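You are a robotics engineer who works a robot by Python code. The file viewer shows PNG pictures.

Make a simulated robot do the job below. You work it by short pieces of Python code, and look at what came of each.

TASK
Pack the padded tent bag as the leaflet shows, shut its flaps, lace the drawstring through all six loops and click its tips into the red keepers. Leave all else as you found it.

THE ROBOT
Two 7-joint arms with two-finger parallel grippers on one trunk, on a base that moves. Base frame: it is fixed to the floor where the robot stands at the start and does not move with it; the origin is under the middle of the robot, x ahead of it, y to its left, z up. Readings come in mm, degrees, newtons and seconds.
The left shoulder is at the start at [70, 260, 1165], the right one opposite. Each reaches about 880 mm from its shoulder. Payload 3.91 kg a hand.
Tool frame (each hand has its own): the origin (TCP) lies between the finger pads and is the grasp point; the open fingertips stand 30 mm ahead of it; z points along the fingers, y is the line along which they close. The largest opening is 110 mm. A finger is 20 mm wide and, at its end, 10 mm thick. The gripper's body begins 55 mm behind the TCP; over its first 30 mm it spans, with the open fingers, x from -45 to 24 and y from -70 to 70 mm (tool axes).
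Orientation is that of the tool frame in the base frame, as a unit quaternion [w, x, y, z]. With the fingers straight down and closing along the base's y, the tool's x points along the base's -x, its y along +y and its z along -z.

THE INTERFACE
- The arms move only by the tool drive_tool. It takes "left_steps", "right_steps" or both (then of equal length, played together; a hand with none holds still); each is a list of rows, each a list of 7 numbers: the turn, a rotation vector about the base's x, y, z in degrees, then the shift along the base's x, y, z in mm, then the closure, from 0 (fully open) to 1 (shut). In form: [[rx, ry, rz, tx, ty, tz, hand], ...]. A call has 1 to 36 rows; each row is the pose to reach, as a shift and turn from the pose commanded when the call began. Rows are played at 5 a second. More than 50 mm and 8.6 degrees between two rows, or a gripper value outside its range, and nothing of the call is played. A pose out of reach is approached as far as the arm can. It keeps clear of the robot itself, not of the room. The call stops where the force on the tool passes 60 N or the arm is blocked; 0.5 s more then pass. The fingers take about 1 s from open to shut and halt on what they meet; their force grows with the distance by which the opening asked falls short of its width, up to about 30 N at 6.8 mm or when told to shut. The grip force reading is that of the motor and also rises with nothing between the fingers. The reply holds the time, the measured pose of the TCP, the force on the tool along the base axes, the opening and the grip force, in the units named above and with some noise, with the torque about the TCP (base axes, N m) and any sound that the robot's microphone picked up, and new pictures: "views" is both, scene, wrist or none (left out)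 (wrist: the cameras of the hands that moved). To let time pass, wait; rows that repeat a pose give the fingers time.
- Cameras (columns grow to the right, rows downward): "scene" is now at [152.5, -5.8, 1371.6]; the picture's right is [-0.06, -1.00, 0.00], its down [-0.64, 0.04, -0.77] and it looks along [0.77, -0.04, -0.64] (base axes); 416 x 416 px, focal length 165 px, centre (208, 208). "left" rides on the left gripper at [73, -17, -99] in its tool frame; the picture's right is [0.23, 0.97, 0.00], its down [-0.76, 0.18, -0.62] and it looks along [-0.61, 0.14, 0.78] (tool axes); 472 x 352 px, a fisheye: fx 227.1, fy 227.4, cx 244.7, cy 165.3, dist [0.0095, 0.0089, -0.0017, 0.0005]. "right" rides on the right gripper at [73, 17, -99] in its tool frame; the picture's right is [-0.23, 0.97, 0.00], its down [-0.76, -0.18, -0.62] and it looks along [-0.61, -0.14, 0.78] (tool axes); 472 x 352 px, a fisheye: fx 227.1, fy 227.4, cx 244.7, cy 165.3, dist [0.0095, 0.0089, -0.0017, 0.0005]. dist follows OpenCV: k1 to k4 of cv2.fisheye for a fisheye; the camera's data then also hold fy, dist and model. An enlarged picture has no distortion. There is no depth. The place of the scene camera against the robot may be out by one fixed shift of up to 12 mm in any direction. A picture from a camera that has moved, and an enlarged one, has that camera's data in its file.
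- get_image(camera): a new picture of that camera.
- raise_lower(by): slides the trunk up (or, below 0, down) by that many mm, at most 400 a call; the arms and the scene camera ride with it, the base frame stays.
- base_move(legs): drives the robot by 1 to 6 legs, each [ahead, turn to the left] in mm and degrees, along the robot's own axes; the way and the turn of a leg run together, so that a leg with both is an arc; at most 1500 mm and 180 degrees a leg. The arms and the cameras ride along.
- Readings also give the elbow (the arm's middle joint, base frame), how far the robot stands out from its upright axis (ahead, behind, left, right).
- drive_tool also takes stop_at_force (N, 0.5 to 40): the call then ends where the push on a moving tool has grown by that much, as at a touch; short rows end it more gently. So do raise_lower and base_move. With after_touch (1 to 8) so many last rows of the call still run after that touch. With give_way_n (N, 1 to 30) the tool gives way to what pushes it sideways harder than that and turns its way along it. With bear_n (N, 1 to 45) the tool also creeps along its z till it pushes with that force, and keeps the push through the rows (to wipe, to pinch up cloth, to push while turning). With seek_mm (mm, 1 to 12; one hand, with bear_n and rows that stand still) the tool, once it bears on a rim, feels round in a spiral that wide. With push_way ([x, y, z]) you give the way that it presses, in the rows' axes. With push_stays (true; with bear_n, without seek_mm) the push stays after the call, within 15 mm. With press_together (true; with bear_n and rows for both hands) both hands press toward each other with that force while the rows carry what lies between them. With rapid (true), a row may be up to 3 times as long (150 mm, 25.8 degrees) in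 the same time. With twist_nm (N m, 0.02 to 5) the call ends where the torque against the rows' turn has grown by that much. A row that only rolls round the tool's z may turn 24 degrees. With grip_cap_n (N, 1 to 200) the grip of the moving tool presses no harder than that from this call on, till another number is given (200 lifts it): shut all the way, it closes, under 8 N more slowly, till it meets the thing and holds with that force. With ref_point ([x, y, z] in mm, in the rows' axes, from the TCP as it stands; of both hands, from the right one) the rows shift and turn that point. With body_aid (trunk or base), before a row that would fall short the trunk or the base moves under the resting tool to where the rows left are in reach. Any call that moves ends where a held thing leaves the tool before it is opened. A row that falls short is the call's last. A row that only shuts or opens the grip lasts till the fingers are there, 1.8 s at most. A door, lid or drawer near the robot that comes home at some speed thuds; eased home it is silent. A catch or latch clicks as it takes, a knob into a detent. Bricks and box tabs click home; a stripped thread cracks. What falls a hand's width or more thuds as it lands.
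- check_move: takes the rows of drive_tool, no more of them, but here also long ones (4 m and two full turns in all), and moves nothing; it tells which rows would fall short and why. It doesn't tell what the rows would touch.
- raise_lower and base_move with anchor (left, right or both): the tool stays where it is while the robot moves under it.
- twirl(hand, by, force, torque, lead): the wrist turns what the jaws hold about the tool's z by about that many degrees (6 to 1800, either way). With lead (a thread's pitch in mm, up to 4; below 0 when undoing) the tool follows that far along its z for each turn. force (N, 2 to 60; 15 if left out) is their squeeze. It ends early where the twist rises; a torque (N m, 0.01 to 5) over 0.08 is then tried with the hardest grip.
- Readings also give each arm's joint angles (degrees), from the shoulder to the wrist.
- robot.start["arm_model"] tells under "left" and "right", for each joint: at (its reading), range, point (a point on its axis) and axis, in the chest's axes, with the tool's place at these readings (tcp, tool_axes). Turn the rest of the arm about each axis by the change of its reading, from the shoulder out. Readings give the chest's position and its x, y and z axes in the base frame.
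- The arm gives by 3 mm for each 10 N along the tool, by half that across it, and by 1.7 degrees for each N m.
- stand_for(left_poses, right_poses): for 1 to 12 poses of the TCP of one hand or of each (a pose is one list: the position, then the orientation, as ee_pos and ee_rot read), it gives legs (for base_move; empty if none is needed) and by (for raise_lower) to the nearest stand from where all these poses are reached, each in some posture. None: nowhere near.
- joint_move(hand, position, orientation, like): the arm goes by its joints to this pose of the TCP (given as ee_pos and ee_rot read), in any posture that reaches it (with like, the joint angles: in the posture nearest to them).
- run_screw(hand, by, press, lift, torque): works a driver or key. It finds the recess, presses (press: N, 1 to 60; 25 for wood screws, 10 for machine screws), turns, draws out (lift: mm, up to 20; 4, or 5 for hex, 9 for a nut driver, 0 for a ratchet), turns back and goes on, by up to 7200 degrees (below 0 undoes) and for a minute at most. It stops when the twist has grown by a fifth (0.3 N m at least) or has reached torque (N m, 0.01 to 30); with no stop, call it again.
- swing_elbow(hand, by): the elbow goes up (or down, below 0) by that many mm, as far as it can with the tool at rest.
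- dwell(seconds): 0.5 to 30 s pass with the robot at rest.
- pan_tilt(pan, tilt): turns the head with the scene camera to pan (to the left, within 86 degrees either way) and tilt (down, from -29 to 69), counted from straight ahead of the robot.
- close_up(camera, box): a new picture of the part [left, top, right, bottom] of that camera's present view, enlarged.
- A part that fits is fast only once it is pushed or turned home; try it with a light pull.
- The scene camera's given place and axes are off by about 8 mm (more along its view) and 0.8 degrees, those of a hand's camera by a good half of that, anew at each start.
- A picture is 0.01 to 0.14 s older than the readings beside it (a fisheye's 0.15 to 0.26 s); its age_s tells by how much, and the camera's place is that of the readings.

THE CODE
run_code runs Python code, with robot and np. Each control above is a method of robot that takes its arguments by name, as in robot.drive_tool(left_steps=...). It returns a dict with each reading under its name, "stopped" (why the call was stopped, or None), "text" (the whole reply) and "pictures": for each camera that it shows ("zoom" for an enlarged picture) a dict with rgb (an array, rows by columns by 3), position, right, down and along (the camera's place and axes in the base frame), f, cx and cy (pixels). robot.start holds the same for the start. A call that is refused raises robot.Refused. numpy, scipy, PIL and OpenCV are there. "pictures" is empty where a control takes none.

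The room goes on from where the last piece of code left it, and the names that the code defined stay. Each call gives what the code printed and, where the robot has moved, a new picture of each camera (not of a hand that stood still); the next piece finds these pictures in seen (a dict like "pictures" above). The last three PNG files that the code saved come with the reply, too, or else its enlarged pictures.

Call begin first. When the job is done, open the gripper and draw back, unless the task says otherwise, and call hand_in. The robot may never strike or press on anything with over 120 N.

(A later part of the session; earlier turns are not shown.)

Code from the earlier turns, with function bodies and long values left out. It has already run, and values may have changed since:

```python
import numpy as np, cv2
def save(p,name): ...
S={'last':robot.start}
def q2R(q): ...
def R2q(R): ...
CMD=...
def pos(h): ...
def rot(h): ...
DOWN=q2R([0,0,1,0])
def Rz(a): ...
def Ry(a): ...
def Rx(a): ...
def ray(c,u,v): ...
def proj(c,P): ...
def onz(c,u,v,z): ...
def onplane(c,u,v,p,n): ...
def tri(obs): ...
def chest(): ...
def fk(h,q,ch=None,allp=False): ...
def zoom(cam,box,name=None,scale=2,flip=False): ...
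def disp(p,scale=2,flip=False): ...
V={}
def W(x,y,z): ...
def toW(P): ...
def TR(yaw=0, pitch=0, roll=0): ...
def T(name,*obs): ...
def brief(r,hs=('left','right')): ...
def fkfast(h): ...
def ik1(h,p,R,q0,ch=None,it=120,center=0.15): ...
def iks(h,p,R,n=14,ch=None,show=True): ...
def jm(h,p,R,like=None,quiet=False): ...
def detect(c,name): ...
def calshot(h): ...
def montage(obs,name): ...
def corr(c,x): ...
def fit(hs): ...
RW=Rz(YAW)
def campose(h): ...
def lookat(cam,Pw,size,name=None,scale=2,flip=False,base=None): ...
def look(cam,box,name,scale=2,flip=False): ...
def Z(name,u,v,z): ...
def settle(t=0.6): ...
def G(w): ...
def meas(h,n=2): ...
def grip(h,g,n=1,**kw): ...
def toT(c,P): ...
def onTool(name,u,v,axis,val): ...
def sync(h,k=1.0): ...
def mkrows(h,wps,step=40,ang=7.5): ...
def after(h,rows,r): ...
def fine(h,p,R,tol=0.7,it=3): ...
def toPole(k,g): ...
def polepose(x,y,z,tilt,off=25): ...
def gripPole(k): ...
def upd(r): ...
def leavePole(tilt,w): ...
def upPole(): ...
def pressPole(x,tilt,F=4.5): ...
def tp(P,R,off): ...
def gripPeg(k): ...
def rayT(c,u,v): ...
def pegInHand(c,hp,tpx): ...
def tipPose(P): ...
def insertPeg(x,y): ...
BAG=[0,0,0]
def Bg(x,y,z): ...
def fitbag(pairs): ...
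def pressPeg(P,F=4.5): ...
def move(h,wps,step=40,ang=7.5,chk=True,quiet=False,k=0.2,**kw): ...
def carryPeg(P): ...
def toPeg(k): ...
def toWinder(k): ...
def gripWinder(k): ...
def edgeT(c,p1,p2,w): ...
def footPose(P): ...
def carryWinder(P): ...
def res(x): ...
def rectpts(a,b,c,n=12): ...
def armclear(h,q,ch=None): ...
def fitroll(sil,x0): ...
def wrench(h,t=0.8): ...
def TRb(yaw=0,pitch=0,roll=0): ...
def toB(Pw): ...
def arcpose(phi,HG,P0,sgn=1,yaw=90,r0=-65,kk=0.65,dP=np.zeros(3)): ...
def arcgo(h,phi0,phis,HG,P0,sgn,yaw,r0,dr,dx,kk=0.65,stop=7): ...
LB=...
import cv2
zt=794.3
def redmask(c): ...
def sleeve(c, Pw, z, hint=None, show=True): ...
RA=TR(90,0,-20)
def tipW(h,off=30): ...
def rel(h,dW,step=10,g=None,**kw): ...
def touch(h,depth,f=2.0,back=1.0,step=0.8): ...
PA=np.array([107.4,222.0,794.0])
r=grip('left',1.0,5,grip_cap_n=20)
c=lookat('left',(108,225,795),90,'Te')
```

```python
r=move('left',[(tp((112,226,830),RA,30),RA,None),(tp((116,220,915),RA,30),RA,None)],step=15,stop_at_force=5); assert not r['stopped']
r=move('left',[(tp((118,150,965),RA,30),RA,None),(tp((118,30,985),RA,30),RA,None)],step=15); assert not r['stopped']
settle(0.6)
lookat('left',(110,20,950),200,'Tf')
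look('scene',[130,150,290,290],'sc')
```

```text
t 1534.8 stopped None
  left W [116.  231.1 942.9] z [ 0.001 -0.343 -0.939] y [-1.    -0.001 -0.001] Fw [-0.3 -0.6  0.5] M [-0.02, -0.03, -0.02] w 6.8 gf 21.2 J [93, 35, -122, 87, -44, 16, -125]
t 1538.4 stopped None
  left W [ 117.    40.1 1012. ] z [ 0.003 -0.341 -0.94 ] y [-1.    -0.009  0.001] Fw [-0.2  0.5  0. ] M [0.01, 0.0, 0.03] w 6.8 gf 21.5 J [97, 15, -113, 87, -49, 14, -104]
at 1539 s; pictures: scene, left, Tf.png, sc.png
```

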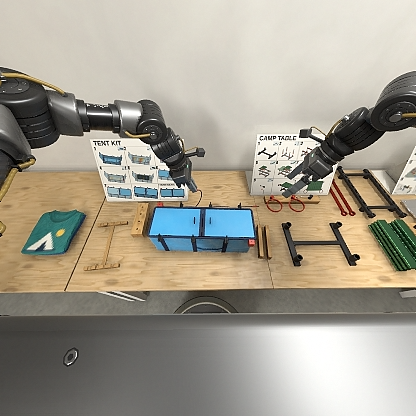

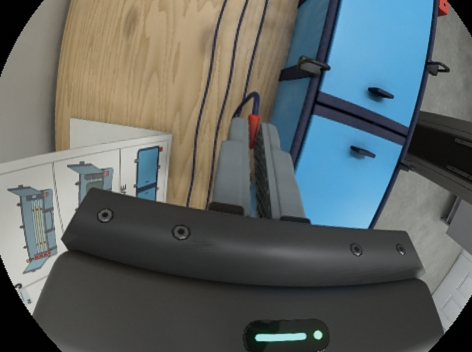

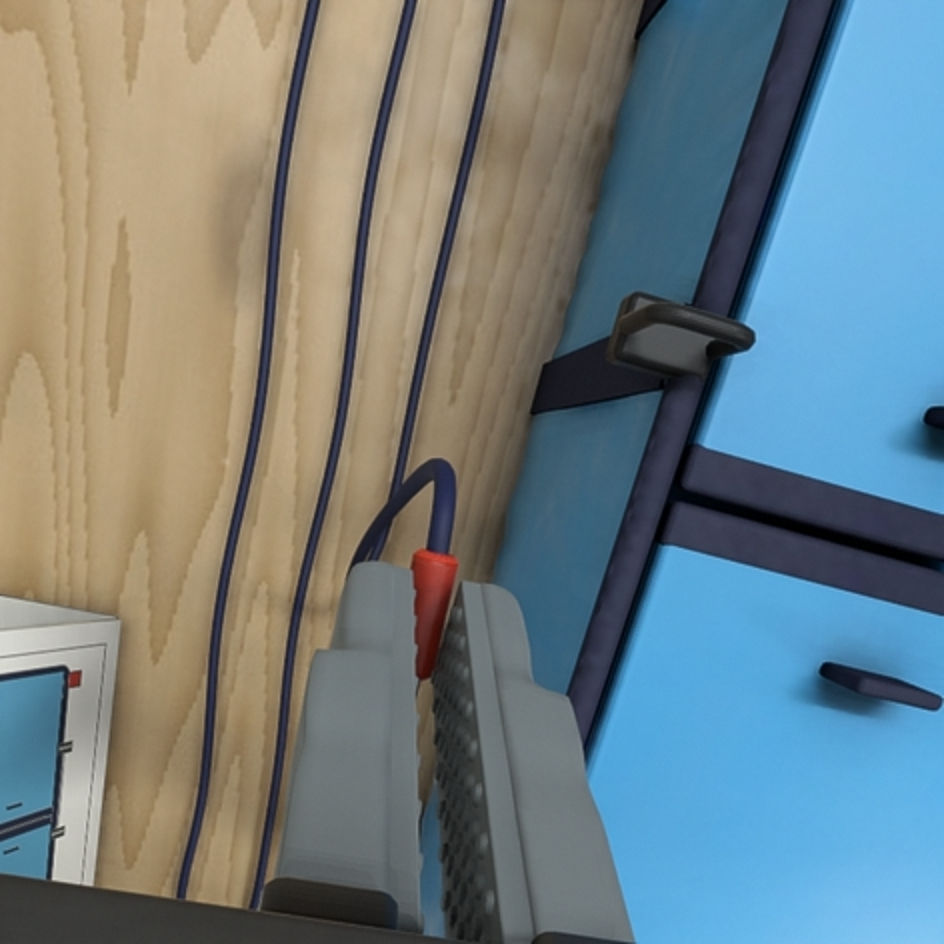

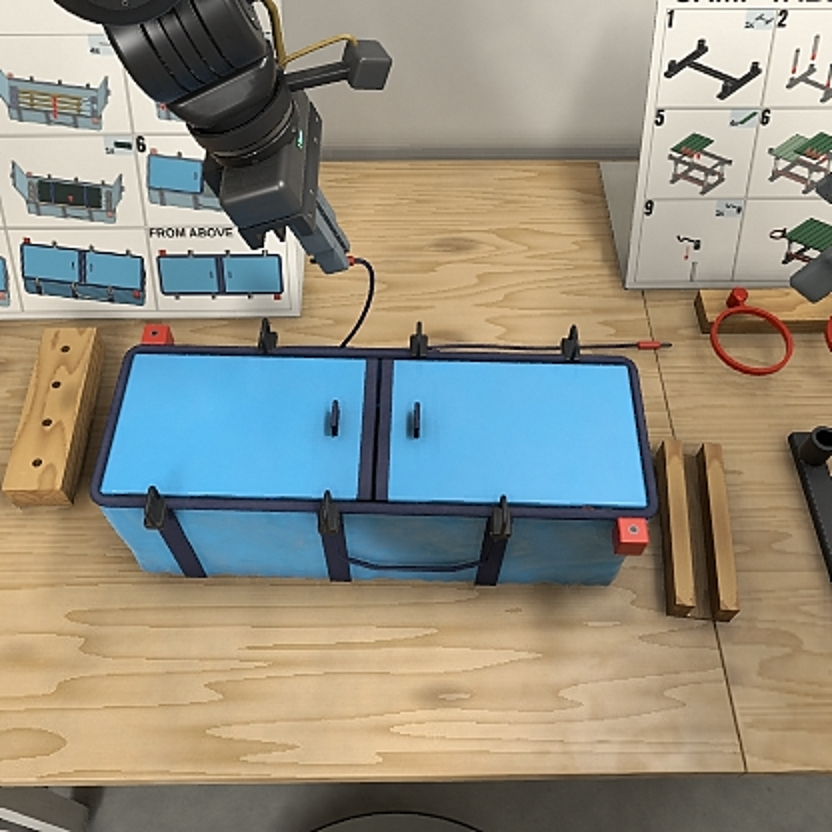

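```python
def TRl(yaw,lean=0):
    # lean>0: hand leans to the side opposite the camera (tool points towards the camera side)
    return RW*Rz(BAG[2])*Rz(yaw-90)*Rx(-lean)*Rz(90)*DOWN
print((TRl(90,20)*TRb(90,0,-20).inv()).magnitude())
R2_=TRl(150,20)
r=move('left',[(tp(Bg(80,10,980),TRl(130,20),30),TRl(130,20),None),(tp(Bg(20,0,965),TRl(165,20),30),TRl(165,20),None),(tp(Bg(-46,-3,955),TRl(165,20),30),TRl(165,20),None),(tp(Bg(-40,-3,945),R2_,30),R2_,None)],step=12); assert not r['stopped']
settle(0.6)
lookat('left',(-20,0,935),160,'Tg')
look('scene',[130,150,290,290],'sc')
```

```text
0.0
t 1543.4 stopped None
  left W [-48.8   4.1 972. ] z [ 0.293 -0.176 -0.94 ] y [-0.521 -0.853 -0.002] Fw [-0.1 -0.3  0.1] M [0.01, -0.03, -0.04] w 6.8 gf 21.2 J [92, 0, -116, 122, -66, -31, -3]
at 1544 s; pictures: scene, left, Tg.png, sc.png
```

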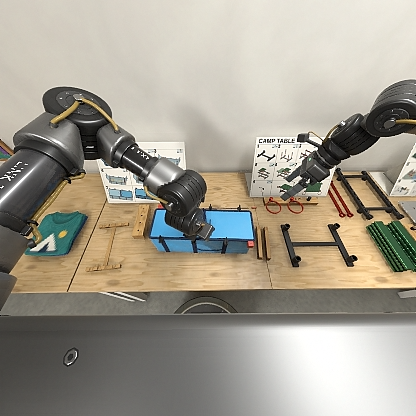

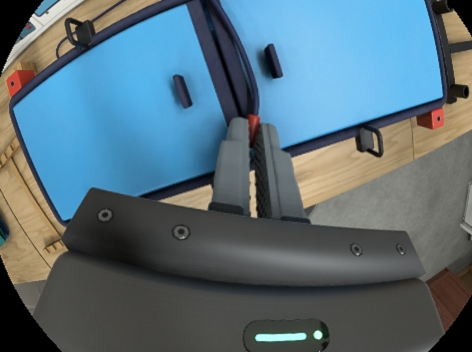

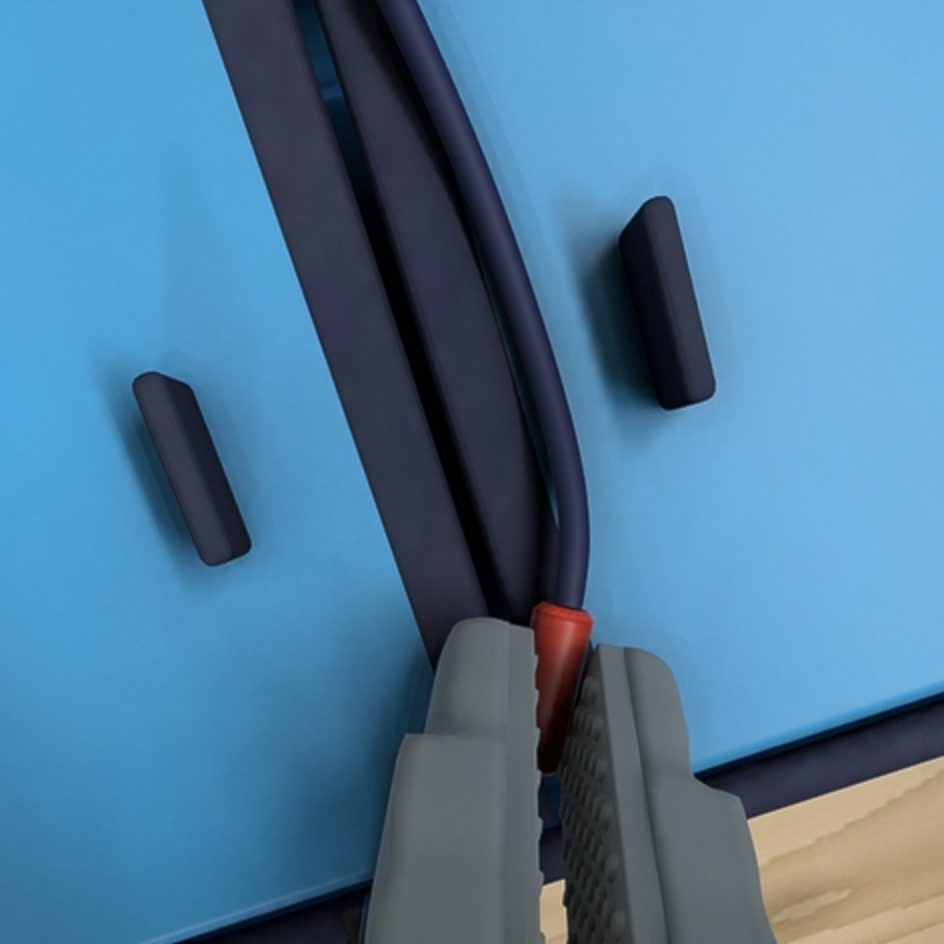

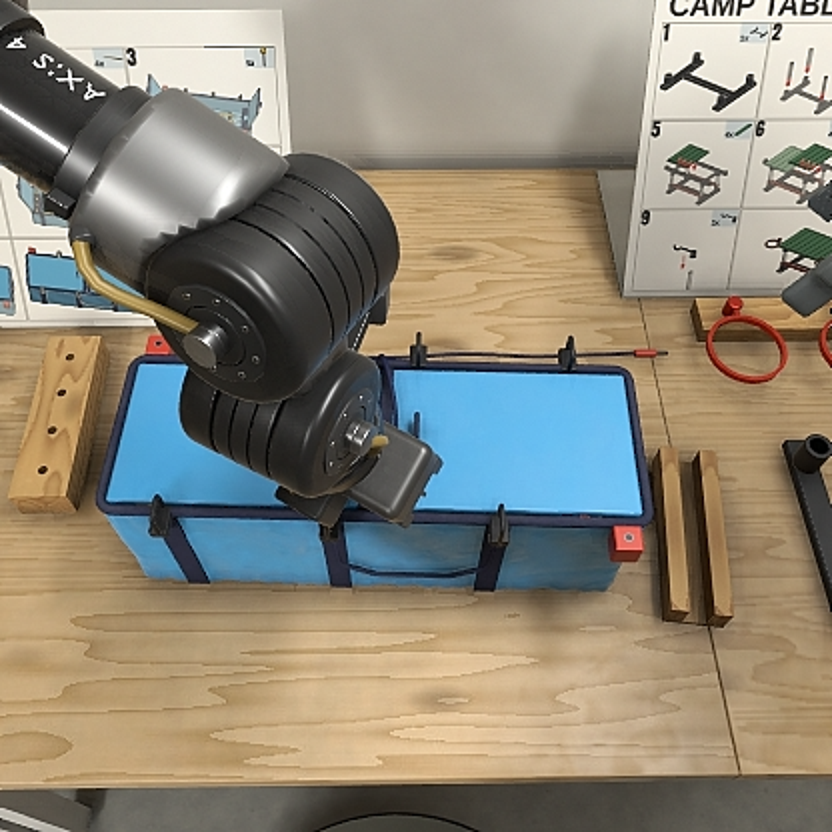

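```python
r=move('left',[(tp(Bg(-44,-14,944),R2_,30),R2_,None)],step=6,quiet=True); assert not r['stopped']
touch('left',10,back=0.3)
r=grip('left',G(22),4)
r=rel('left',[0,0,22],step=8)
settle(0.6)
c=lookat('left',Bg(-44,-14,938),100,'Th'); s=sleeve(c,Bg(-44,-14,938),938,(-1,1))
```

```text
t 1547.3 stopped stopped in row 8 (left hand): the force on the tool changed by as much as was asked; the commanded pose now lies on the row's line, as far along as the tool got
  left W [-52.7  -7.2 967.6] z [ 0.293 -0.176 -0.94 ] y [-0.519 -0.855 -0.002] Fw [0.5 0.4 0.2] M [0.02, -0.03, -0.01] w 6.8 gf 21.5 J [92, -2, -116, 121, -66, -31, -2]
touch stopped in row 8 (left hand): the force on the tool changed by as much as was asked; the commanded pose now lies on the row's line, as far along as the tool got tip z 939.4 F [0.3 0.7 0.2]
  backed: tip [-43.8 -12.7 939.4] F [ 1.2 -0.4  1. ]
t 1550.0 stopped None
  left W [-52.6  -7.5 967.4] z [ 0.293 -0.176 -0.94 ] y [-0.519 -0.855 -0.002] Fw [-0.2  0.3  0.3] M [-0.03, -0.01, 0.0] w 21.5 gf 0.0 J [92, -2, -116, 121, -66, -31, -2]
t 1551.2 stopped None
  left W [-53.7  -6.8 990.6] z [ 0.294 -0.178 -0.939] y [-0.518 -0.856  0.   ] Fw [ 0.4 -0.2 -0.3] M [-0.01, 0.02, -0.01] w 21.5 gf 0.0 J [95, -2, -114, 123, -67, -29, 0]
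sleeve centre [-38.8 -11.9] len 22.8 wid 7.8 dir 177.6
at 1552 s; pictures: scene, left, Th.png
```

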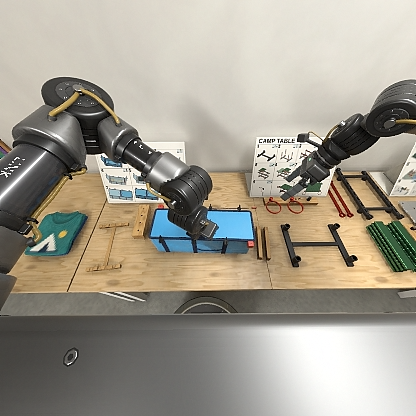

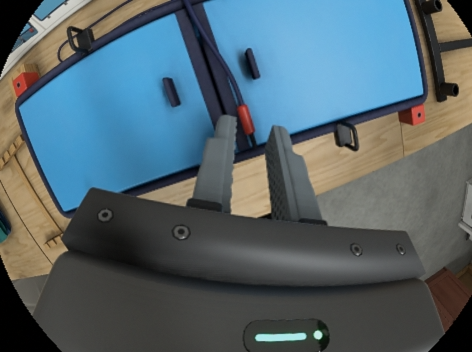

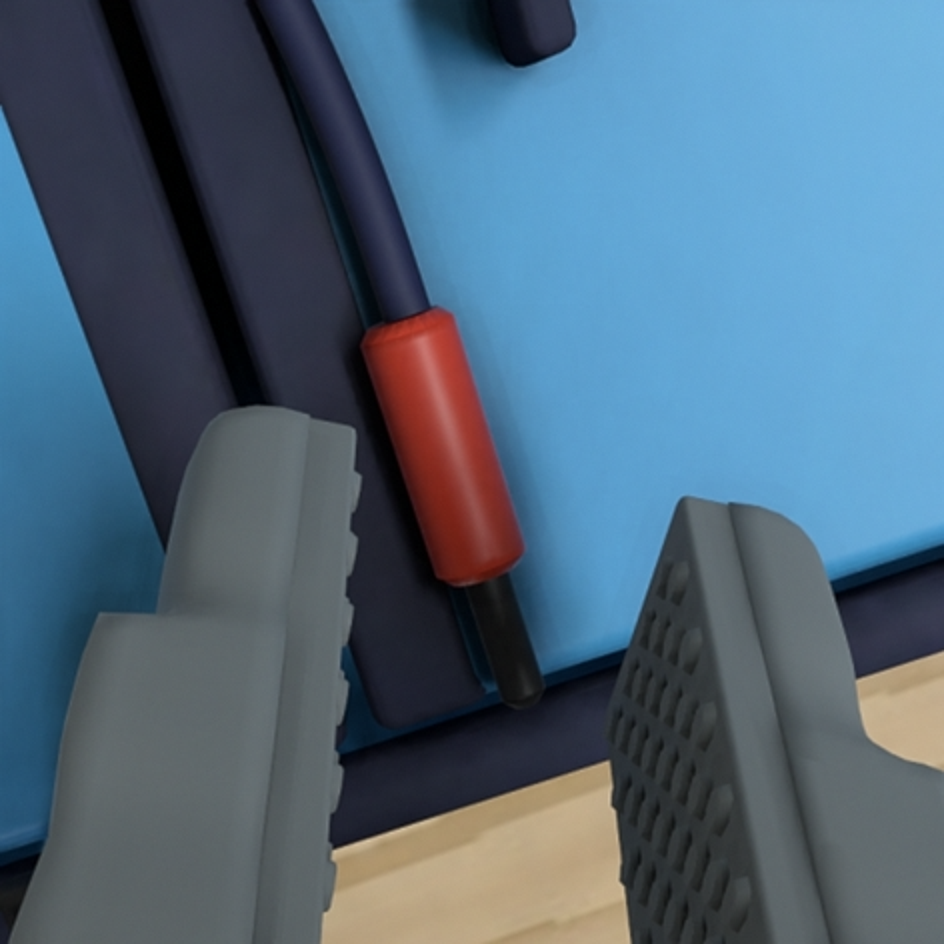

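```python
q=S['last']['left_joint angles']
for P,yaws in [((-30,-12,936),(330,340,350,357)),((-73,20,941),(270,300)),((-73,43,937),(270,300)),((73,78,941),(240,270)),((-73,141,941),(270,300)),((-30,130,936),(330,340))]:
    for yaw in yaws:
        R=TRb(yaw); q0=np.array(q,float); q0[6]=150 if yaw>300 else 100
        qq,e,m,el=ik1('left',tp(Bg(*P),R,30),R,q0); print(P,yaw,np.round(qq),'err',round(e,1),'m',round(m))
```

```text
(-30, -12, 936) 330 [  90.   -2. -109.  101.  -72.   -4.  161.] err 0.0 m 11
(-30, -12, 936) 340 [  89.   -2. -108.  101.  -73.   -5.  170.] err 0.0 m 2
(-30, -12, 936) 350 [ 81.  -0. -97.  99. -84. -10. 172.] err 33.2 m 0
(-30, -12, 936) 357 [ 80.  -0. -95.  99. -84. -11. 172.] err 76.4 m 0
(-73, 20, 941) 270 [  94.    0. -114.  115.  -67.   -6.  111.] err 0.0 m 17
(-73, 20, 941) 300 [  93.    0. -113.  115.  -68.   -7.  141.] err 0.0 m 16
(-73, 43, 937) 270 [  93.    3. -115.  118.  -67.   -8.  110.] err 0.0 m 17
(-73, 43, 937) 300 [  93.    4. -114.  117.  -68.   -8.  140.] err 0.0 m 16
(73, 78, 941) 240 [  93.    9. -114.   89.  -67.    3.   48.] err 0.0 m 17
(73, 78, 941) 270 [  93.    9. -113.   89.  -67.    3.   78.] err 0.0 m 17
(-73, 141, 941) 270 [  94.   19. -117.  127.  -67.  -12.  102.] err 0.0 m 17
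(-73, 141, 941) 300 [  94.   19. -116.  127.  -67.  -12.  132.] err 0.0 m 17
(-30, 130, 936) 330 [  92.   19. -113.  117.  -69.   -8.  154.] err 0.0 m 15
(-30, 130, 936) 340 [  91.   19. -112.  116.  -70.   -9.  164.] err 0.0 m 8
at 1552 s; pictures: none, as the robot has not moved
```

```python
ZF=939.7
s=sleeve(V['Th'],Bg(-44,-14,ZF),ZF,(-1,1))
Pg=s['c']-10.7*s['d']; print(Pg)
Rg=TR(333)
r=move('left',[(tp(Pg+[0,0,45],TR(200),30),TR(200),None),(tp(Pg+[0,0,45],TR(270),30),TR(270),None),(tp(Pg+[0,0,25],Rg,30),Rg,G(24))]); assert not r['stopped']
fine('left',toW(tp(Pg+[0,0,14],Rg,30)),Rg); settle(0.6)
c=lookat('left',s['c'],110,'Ti'); s=sleeve(c,s['c'],ZF,s['d'])
```

```text
sleeve centre [-38.6 -11.8] len 22.6 wid 7.7 dir 177.6
[-27.90650099 -12.27444062 939.7       ]
t 1558.4 stopped None
  left W [-27.4 -12.5 994.1] z [-0.     0.006 -1.   ] y [0.456 0.89  0.006] Fw [-0.2 -0.2  0.9] M [-0.01, 0.01, -0.02] w 23.7 gf 0.1 J [94, -2, -108, 103, -72, 0, 168]
sleeve centre [-35.1 -14.2] len 23.2 wid 7.6 dir 179.1
at 1563 s; pictures: scene, left, Ti.png
```

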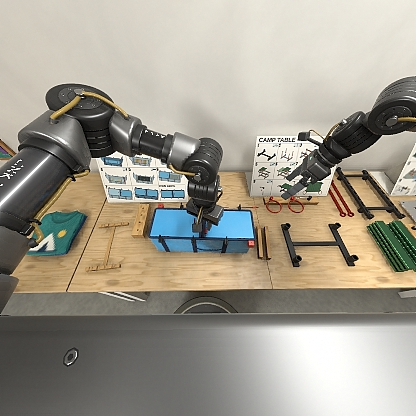

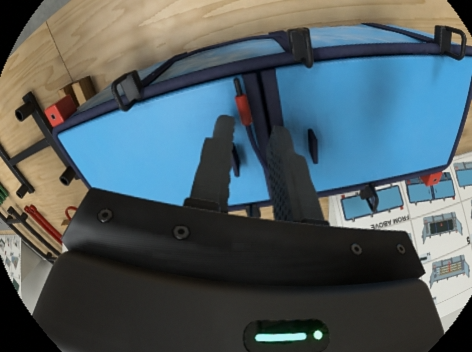

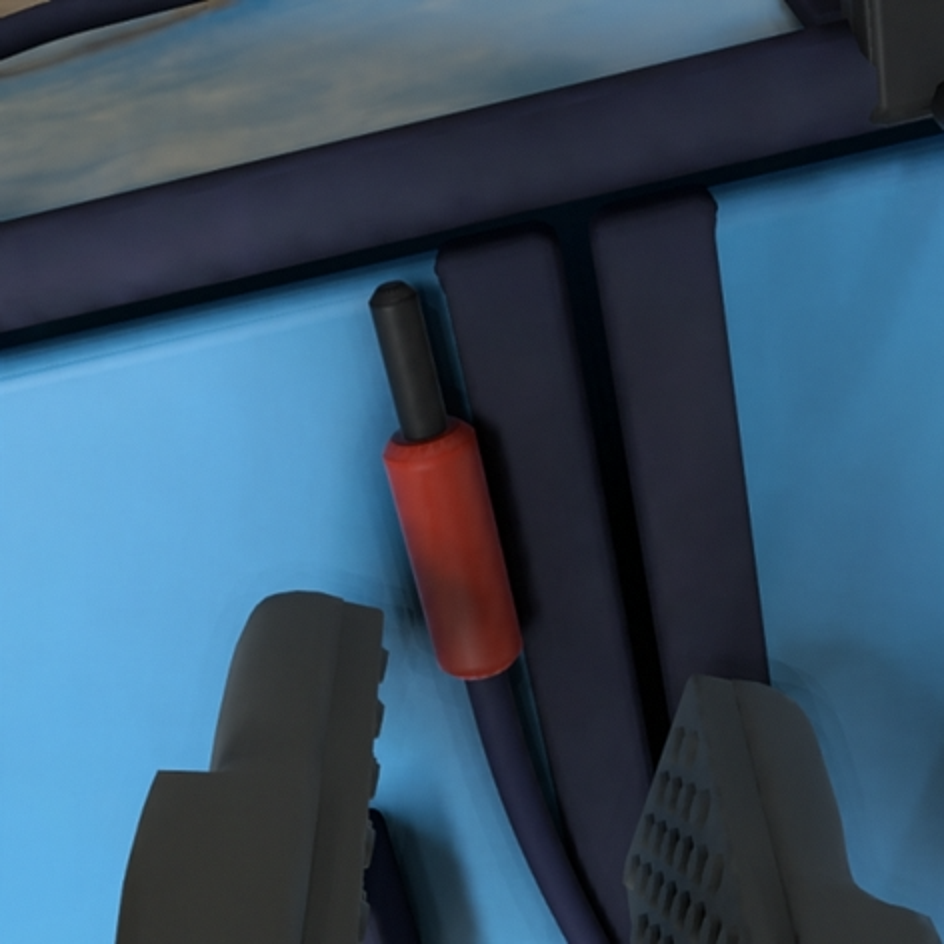

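```python
settle(4)
c=lookat('left',s['c'],110,'Tj'); s2=sleeve(c,s['c'],ZF,s['d'])
```

```text
sleeve centre [-35.  -14.2] len 23.0 wid 7.6 dir 179.1
at 1567 s; pictures: scene, Tj.png
```

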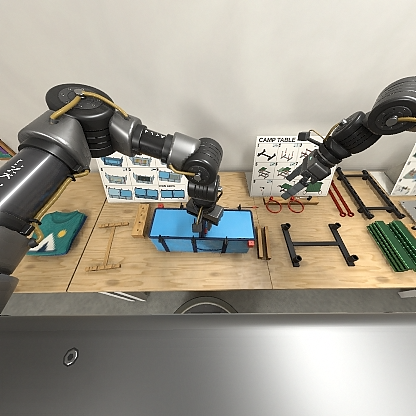

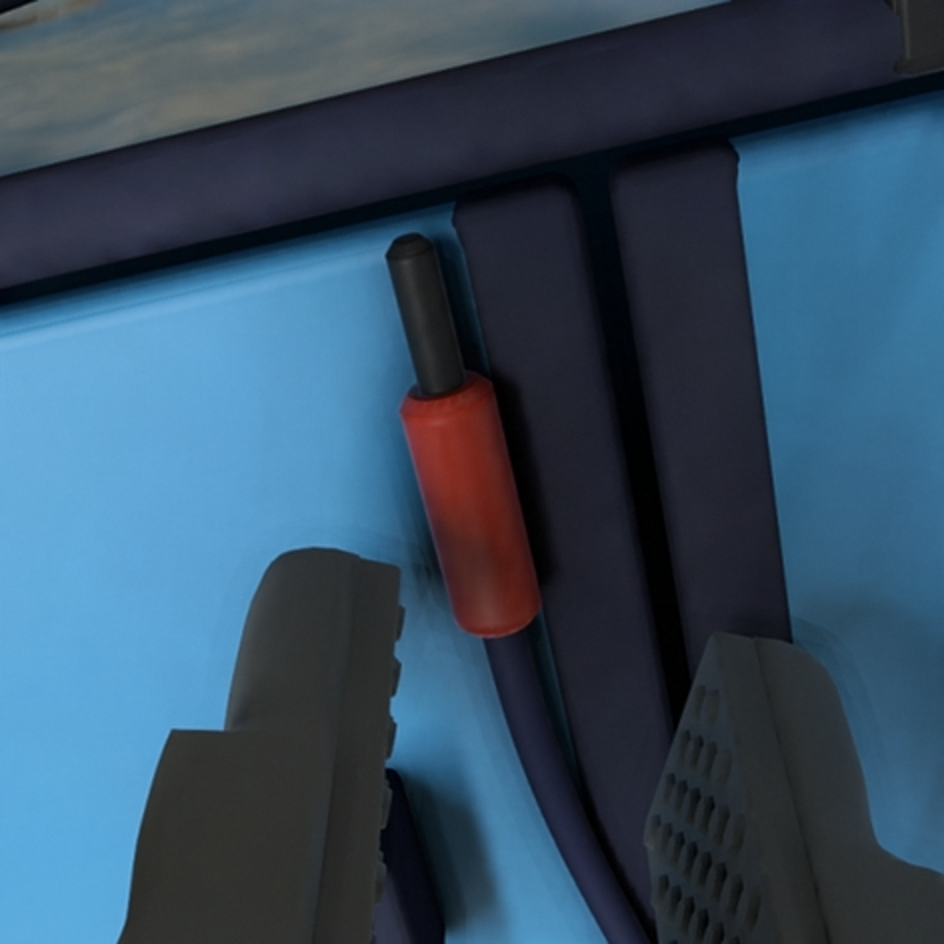

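```python
s=s2; Pg=s['c']-10.2*s['d']
r=move('left',[(tp(Pg+[0,0,2],Rg,30),Rg,G(22))],step=5,stop_at_force=4,quiet=True); assert not r['stopped']
fine('left',toW(tp(Pg+[0,0,1],Rg,30)),Rg,it=2)
touch('left',8,f=2.5,back=0.6)
r=grip('left',1.0,5,grip_cap_n=20)
r=rel('left',[0,0,4],step=2,quiet=True); settle(0.5)
c=lookat('left',s['c'],90,'Tk')
```

```text
t 1575.2 stopped stopped in row 10 (left hand): the force on the tool changed by as much as was asked; the commanded pose now lies on the row's line, as far along as the tool got
  left W [-24.8 -14.3 964.2] z [-0.001 -0.002 -1.   ] y [ 0.45   0.893 -0.002] Fw [-0.3 -0.4  1.1] M [0.02, 0.02, 0.02] w 21.4 gf 0.1 J [91, -3, -110, 100, -71, -3, 165]
touch stopped in row 10 (left hand): the force on the tool changed by as much as was asked; the commanded pose now lies on the row's line, as far along as the tool got tip z 934.2 F [-0.8  0.8  0.2]
  backed: tip [-24.9 -14.9 934.5] F [ 0.  -0.4 -0.1]
t 1579.0 stopped None
  left W [-25.2 -14.7 964.3] z [ 0.002 -0.001 -1.   ] y [0.45  0.893 0.   ] Fw [-1.   0.9  0.4] M [0.06, -0.01, -0.02] w 6.8 gf 23.8 J [91, -2, -109, 100, -71, -3, 165]
at 1581 s; pictures: scene, left, Tk.png
```

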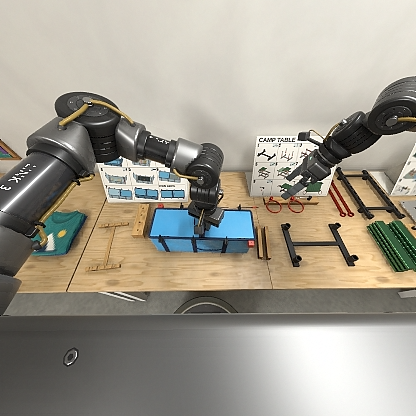

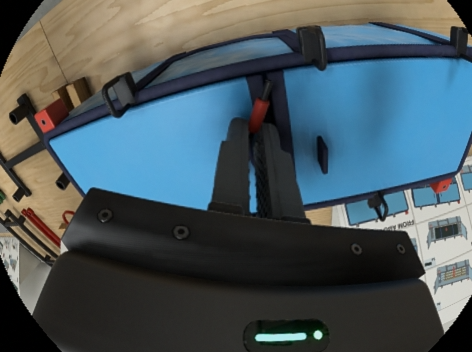

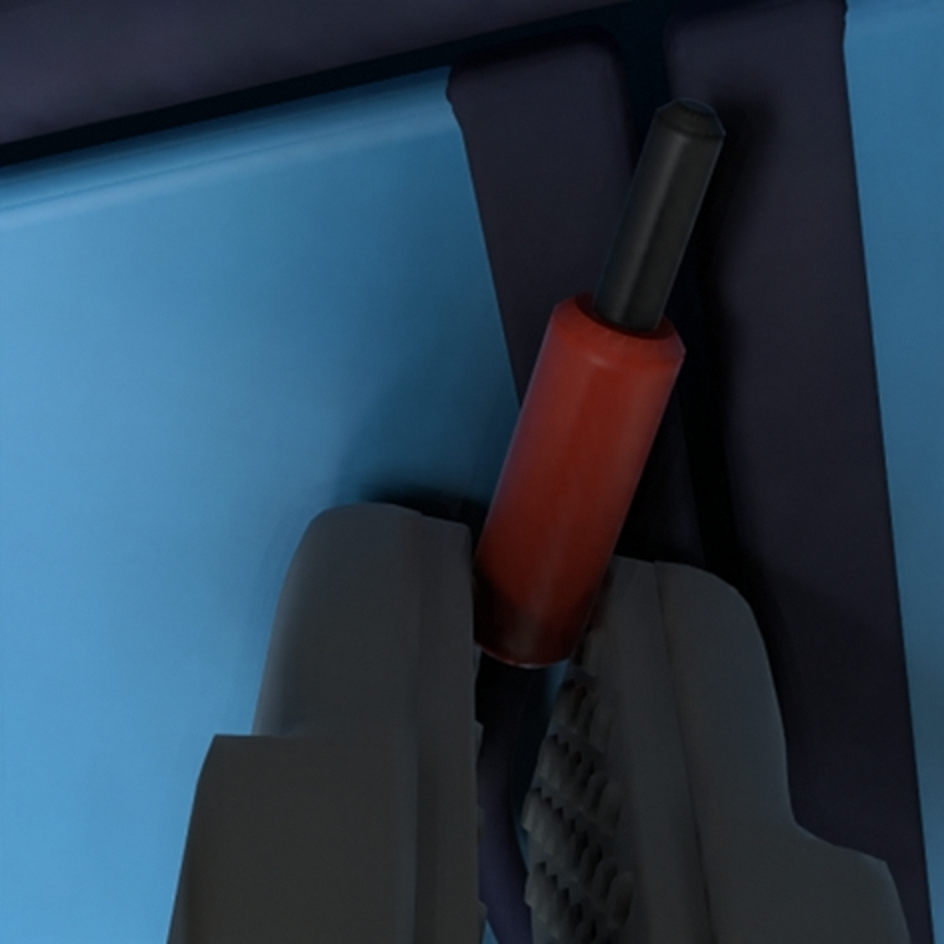

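```python
def tcoord(c,u,v,zt=None,yt=None):
    # pixel -> tool coordinates on the plane z=zt or y=yt
    n=c['tR'].apply([0,0,1] if zt is not None else [0,1,0]); p=c['tp']+n*(zt if zt is not None else yt)
    return np.round(c['tR'].inv().apply(onplane(c,u,v,p,n)-c['tp']),1)
for lab,uv in dict(pin=(692,112),front=(622,322),rear=(525,655),f1=(468,522),f2=(612,556)).items():
    print(lab,tcoord(V['Tk'],*uv,zt=26 if lab[0]!='f' or lab=='front' else 30))
Rt=TRb(272)
Cb=np.array([*LB['F2'],939.5])
r=move('left',[(tp(Bg(-50,-14,942),TRb(315),30),TRb(315),None),(tp(Bg(-70,-14,941),TRb(285),30),TRb(285),None),(tp(Bg(-73,-12,940),Rt,30),Rt,None)],step=8); assert not r['stopped']
fine('left',toW(tp(Bg(-73,-12,939.5),Rt,30)),Rt); settle(0.6)
c=lookat('left',Bg(-73,15,942),110,'Tl')
print(proj(c,W(*Bg(-73.2,31.3,954))),proj(c,W(*Bg(-73.2,31.3,935))))
```

```text
pin [35.6  2.6 26. ]
front [23.3  1.9 26. ]
rear [ 0.5  1.6 26. ]
f1 [ 6.9 -3.6 30. ]
f2 [ 6.5  6.  30. ]
t 1583.1 stopped None
  left W [-74.4 -10.  970.5] z [ 0.004 -0.005 -1.   ] y [1.    0.006 0.004] Fw [ 0.7 -0.2  0.6] M [0.0, -0.01, -0.02] w 6.8 gf 23.9 J [93, -4, -113, 111, -67, -5, 114]
[537.04575586 357.96326199] [513.55159004 284.80110227]
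at 1589 s; pictures: scene, left, Tl.png
```

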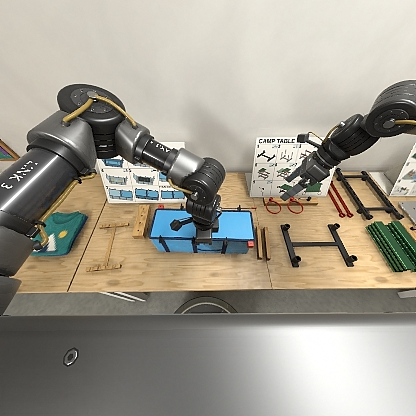

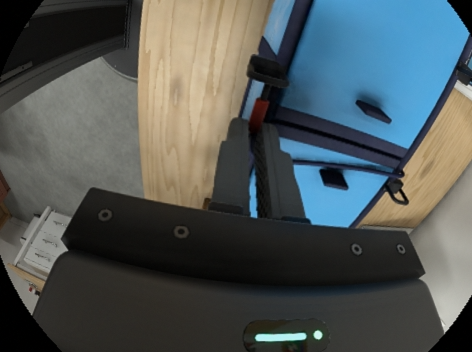

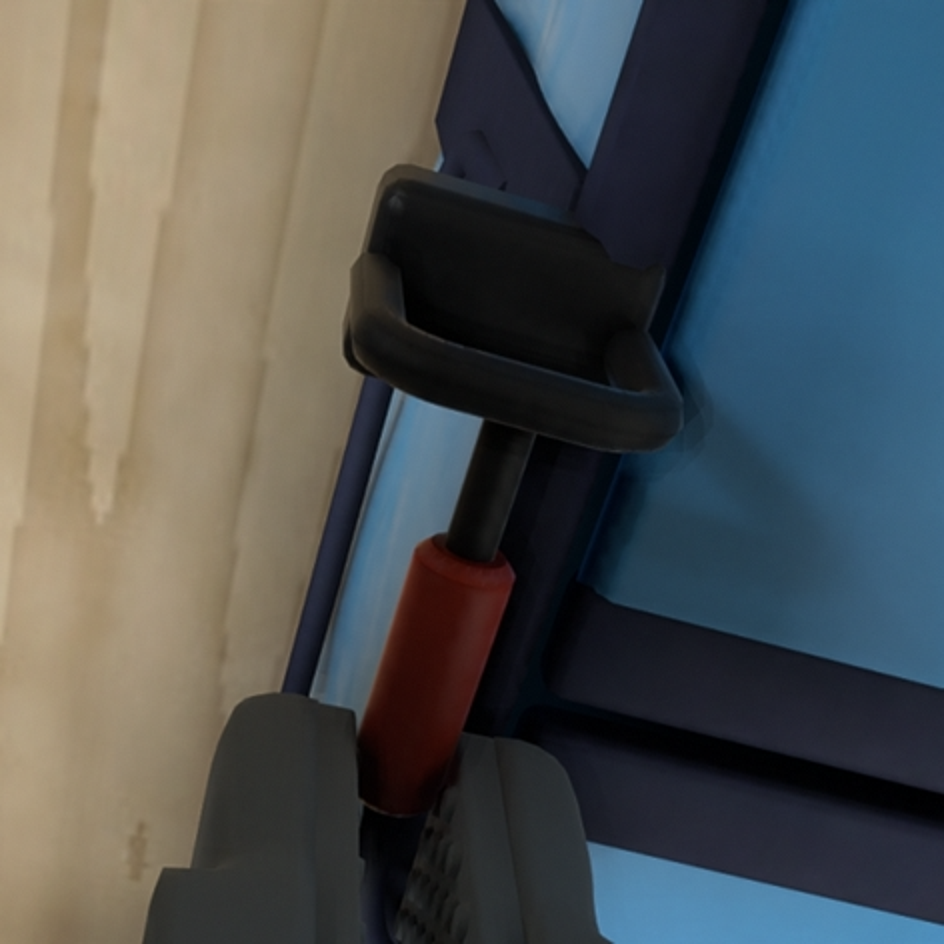

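```python
c=V['Tl']; zt_=30-(954-tipW('left')[2])
Lt=tcoord(c,510,393,zt=zt_); print('loop top',Lt,'posts',tcoord(c,375,275,zt=zt_+19),tcoord(c,628,352,zt=zt_+19),'sleeve front',tcoord(c,468,555,zt=26))
def relT(h,dT,step=5,**kw):
    return move(h,[(CMD[h]['p']+CMD[h]['R'].apply(np.array(dT,float)),None,None)],step=step,chk=False,k=0,**kw)
r=relT('left',[3,Lt[1]-2.0,0],quiet=True,stop_at_force=3); assert not r['stopped']
r=relT('left',[Lt[0]-3-13,0,0],step=2.5,stop_at_force=3)
print(wrench('left'))
c=lookat('left',Bg(-73,28,942),110,'Tm')
```

```text
loop top [39.2 -0.5 15.3] posts [40.1 -9.3 34.3] [38.7 10.6 34.3] sleeve front [24.   1.4 26. ]
t 1592.5 stopped None
  left W [-73.8  17.8 969.9] z [-0.008  0.006 -1.   ] y [ 1.     0.009 -0.008] Fw [-0.1  0.7 -0.6] M [-0.03, -0.01, -0.03] w 6.8 gf 24.3 J [93, -1, -114, 114, -67, -6, 113]
(array([ 0.5, -0.7,  0.9]), array([ 0.04, -0.03, -0.02]))
at 1593 s; pictures: scene, left, Tm.png
```

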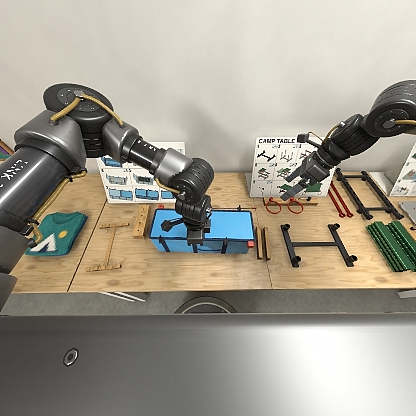

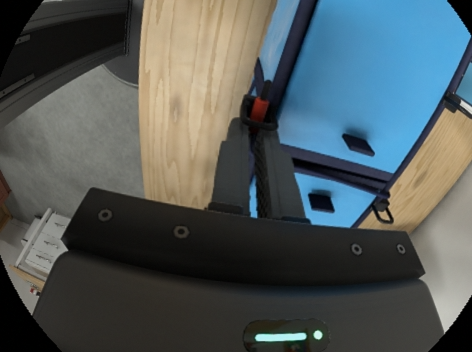

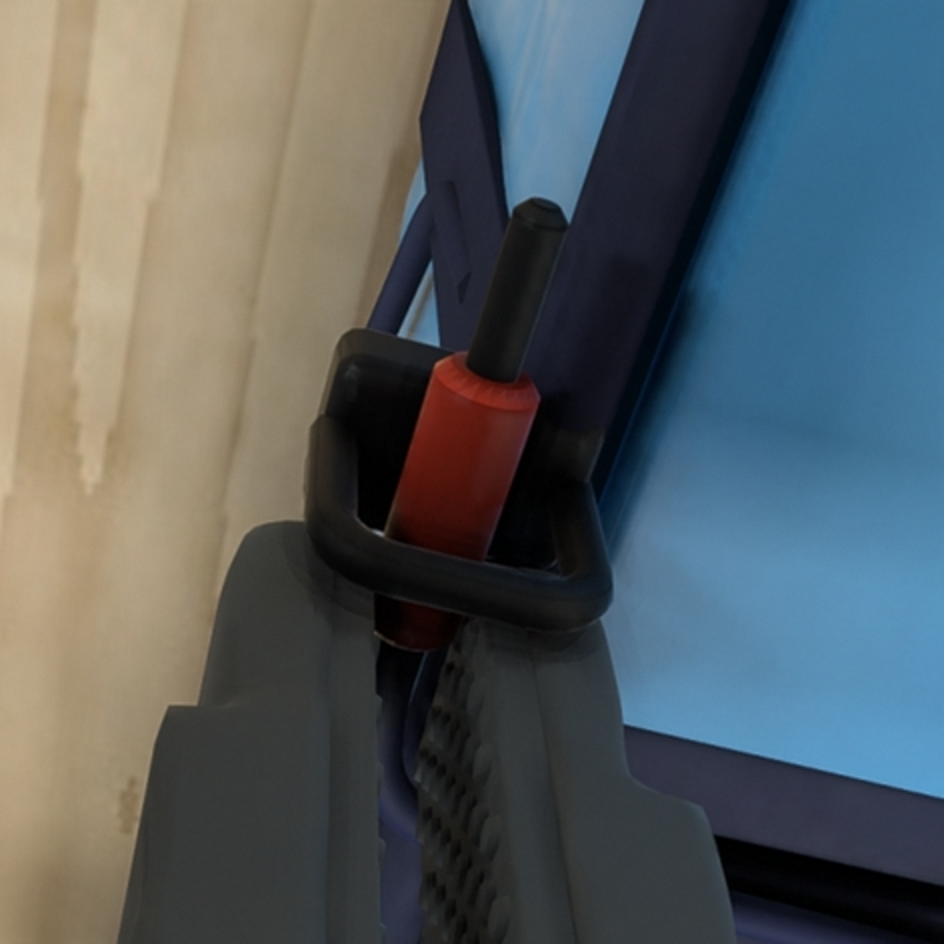

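```python
r=move('right',[(W(-20,-200,1030),TRb(270,0,55),G(100))]); assert not r['stopped']
settle(0.8)
bb=campose('right'); lookat('right',Bg(-10,0,940),170,'Tn',base=bb); lookat('right',Bg(-65,15,942),65,'To',base=bb)
```

```text
t 1595.2 stopped None
  right W [ -19.6 -199.5 1027.9] z [ 0.027  0.819 -0.573] y [ 1.    -0.029  0.006] Fw [ 0.7 -0.6 -0.4] M [0.0, -0.03, 0.04] w 100.5 gf 0.0 J [87, 60, -117, 120, -18, 15, -122]
at 1596 s; pictures: scene, right, Tn.png, To.png
```

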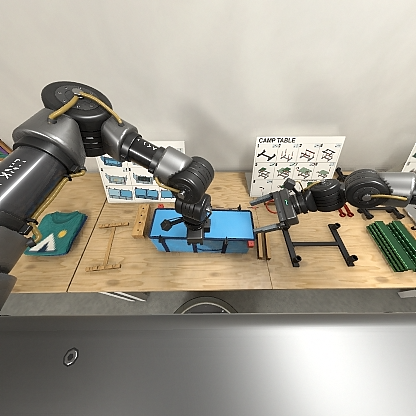

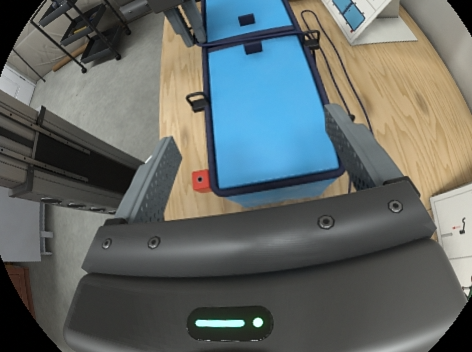

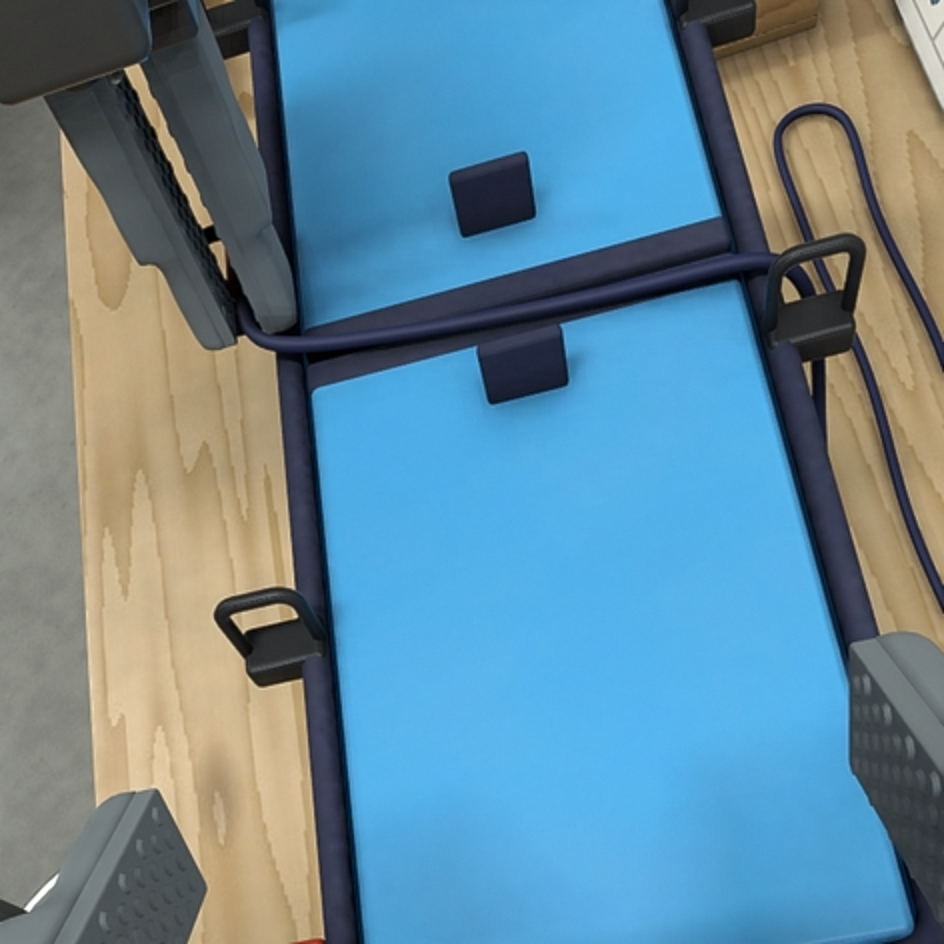

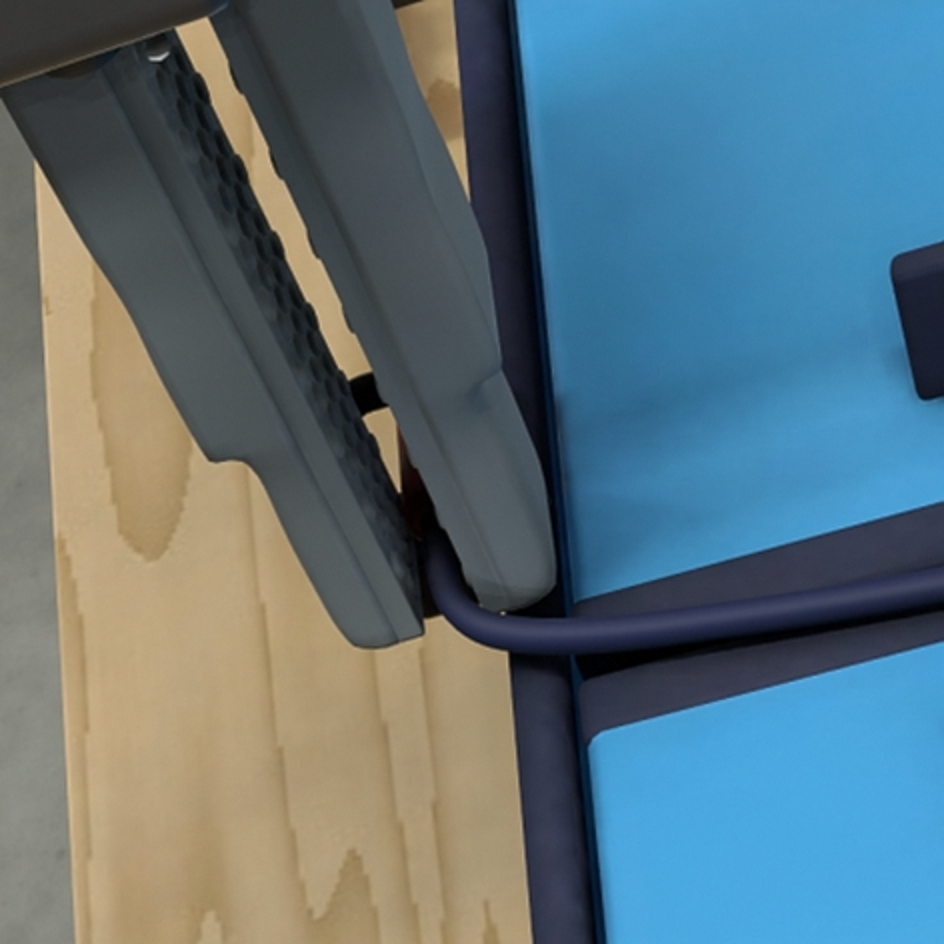

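```python
for uv in [(300,343),(400,335),(500,315),(600,291),(700,269),(750,262)]: print(np.round(toB(Z('Tn',*uv,937)),1),end=' ')
print()
q=S['last']['right_joint angles']
for yaw,lean in [(180,-30),(180,-20),(165,-30),(165,-20),(150,-30),(330,40),(315,45)]:
    R=TRl(yaw,lean); print(yaw,lean); o=iks('right',tp(Bg(35,-5,938),R,30),R,n=8)
```

```text
[-60.9   3.7 937. ] [-32.4  -3.4 937. ] [ -4.5  -6.2 937. ] [ 22.6  -7.5 937. ] [ 48.7  -9.4 937. ] [ 61.2 -11.6 937. ] 
180 -30
    [  92  -16 -135   51  -63   57  -19] margin 7 elbowW [ -19. -144. 1307.]
180 -20
    [  92   -8 -120   65  -68   33  -13] margin 15 elbowW [  -7. -187. 1314.]
165 -30
    [  90   -7 -122   58  -65   46   -5] margin 16 elbowW [  -5. -198. 1299.]
165 -20
    [  90   -3 -115   70  -66   29    2] margin 18 elbowW [  -1. -220. 1308.]
150 -30
    [  87    2 -112   68  -63   35   11] margin 21 elbowW [   1. -253. 1288.]
330 40
    [  92   -1 -135   66  -30   57 -152] margin 12 elbowW [   1. -241. 1313.]
315 45
    [  87    9 -122   72  -34   47 -146] margin 25 elbowW [  -0. -304. 1283.]
at 1596 s; pictures: none, as the robot has not moved
```

```python
Rh=TRl(168,-22); Ph=Bg(33,-8,937)
r=move('right',[(W(40,-170,1050),TRl(220,10),G(40)),(tp(Bg(55,-80,990),TRl(175,-20),30),TRl(175,-20),G(20)),(tp(Ph+[8,0,35],Rh,30),Rh,G(18))]); assert not r['stopped']
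fine('right',toW(tp(Ph+[0,0,16],Rh,30)),Rh); settle(0.6)
print(armclear('right',S['last']['right_joint angles']))
c=lookat('right',Ph,150,'Tp'); print(proj(c,W(*Ph)))
```

```text
t 1600.6 stopped None
  right W [ 50.4  -9.5 998.4] z [-0.359  0.087 -0.929] y [-0.237 -0.972  0.   ] Fw [-0.  -1.  -0.4] M [0.0, -0.01, 0.01] w 18.6 gf 0.1 J [92, -4, -113, 67, -71, 32, -4]
{'leafL': 176, 'leafR': 267, 'bag': 126}
[470.14666939 521.53022408]
at 1607 s; pictures: scene, right, Tp.png
```

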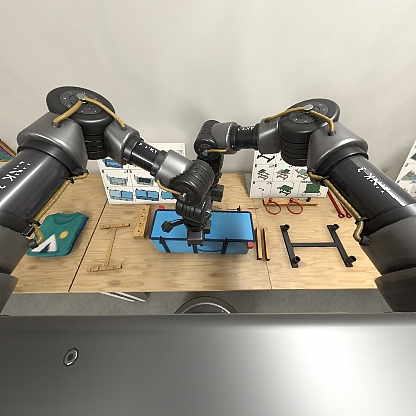

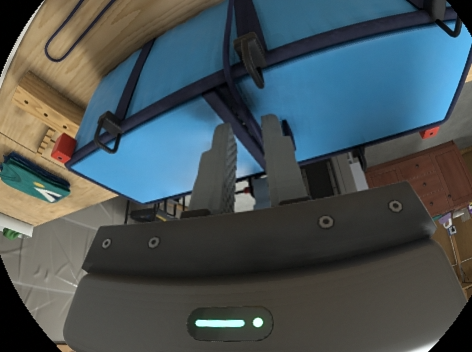

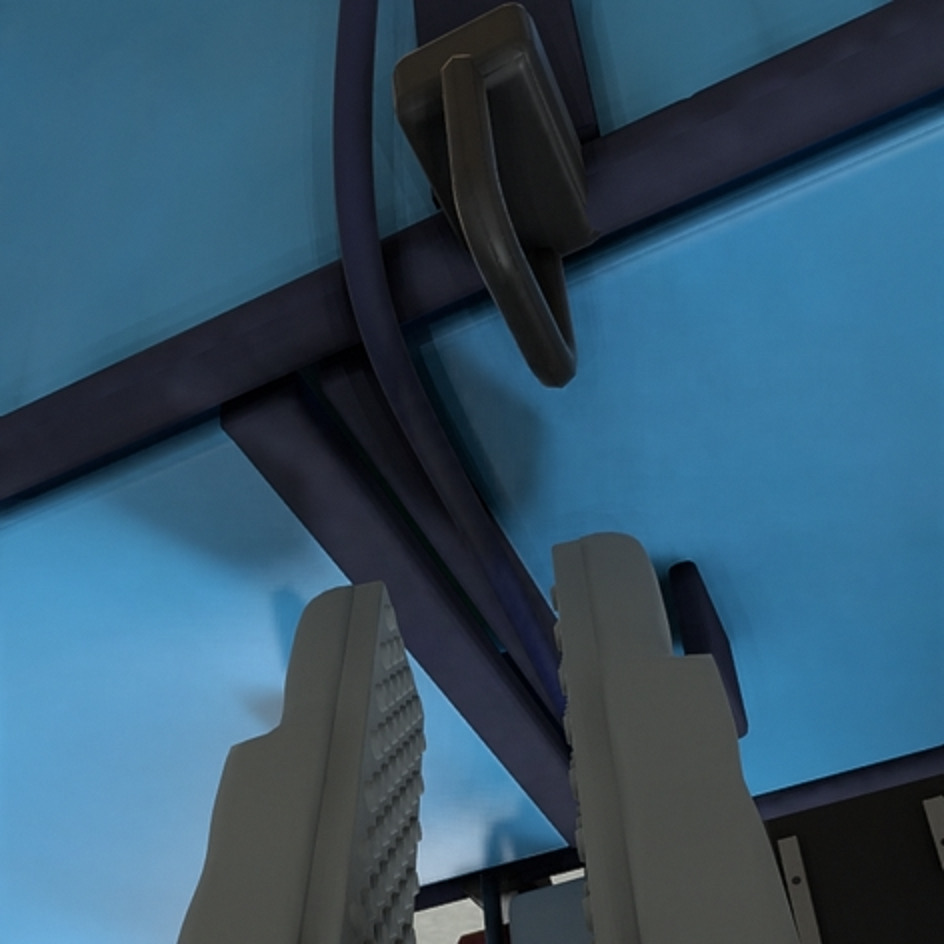

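```python
r=rel('right',[0,-0.5,-11],step=4,stop_at_force=4,quiet=True); assert not r['stopped']
touch('right',9,f=2.5,back=0.1)
r=grip('right',1.0,5,grip_cap_n=15)
r=rel('right',[0,0,4],step=2); settle(0.5)
c=lookat('right',Ph,110,'Tq')
```

```text
t 1610.5 stopped stopped in row 8 (right hand): the force on the tool changed by as much as was asked; the commanded pose now lies on the row's line, as far along as the tool got
  right W [ 42.9 -14.  965.5] z [-0.36   0.095 -0.928] y [-0.236 -0.972 -0.008] Fw [-0.4  0.7 -0.1] M [-0.04, 0.0, 0.0] w 18.6 gf 0.0 J [88, -3, -114, 67, -68, 29, -4]
touch stopped in row 8 (right hand): the force on the tool changed by as much as was asked; the commanded pose now lies on the row's line, as far along as the tool got tip z 937.7 F [ 0.4 -0.1  1.3]
  backed: tip [ 33.1 -12.4 938.2] F [-0.5  0.5  0.2]
t 1614.2 stopped None
  right W [ 43.8 -15.2 966.4] z [-0.36   0.095 -0.928] y [-0.236 -0.972 -0.008] Fw [ 0.7  0.6 -0.1] M [0.01, 0.02, 0.02] w 2.7 gf 17.2 J [88, -3, -114, 68, -68, 29, -4]
t 1615.2 stopped None
  right W [ 41.9 -13.6 969.7] z [-0.36   0.095 -0.928] y [-0.236 -0.972 -0.008] Fw [ 0.9 -0.4 -0.9] M [0.01, 0.0, 0.05] w 2.7 gf 17.1 J [89, -3, -113, 68, -69, 29, -4]
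at 1617 s; pictures: scene, right, Tq.png
```

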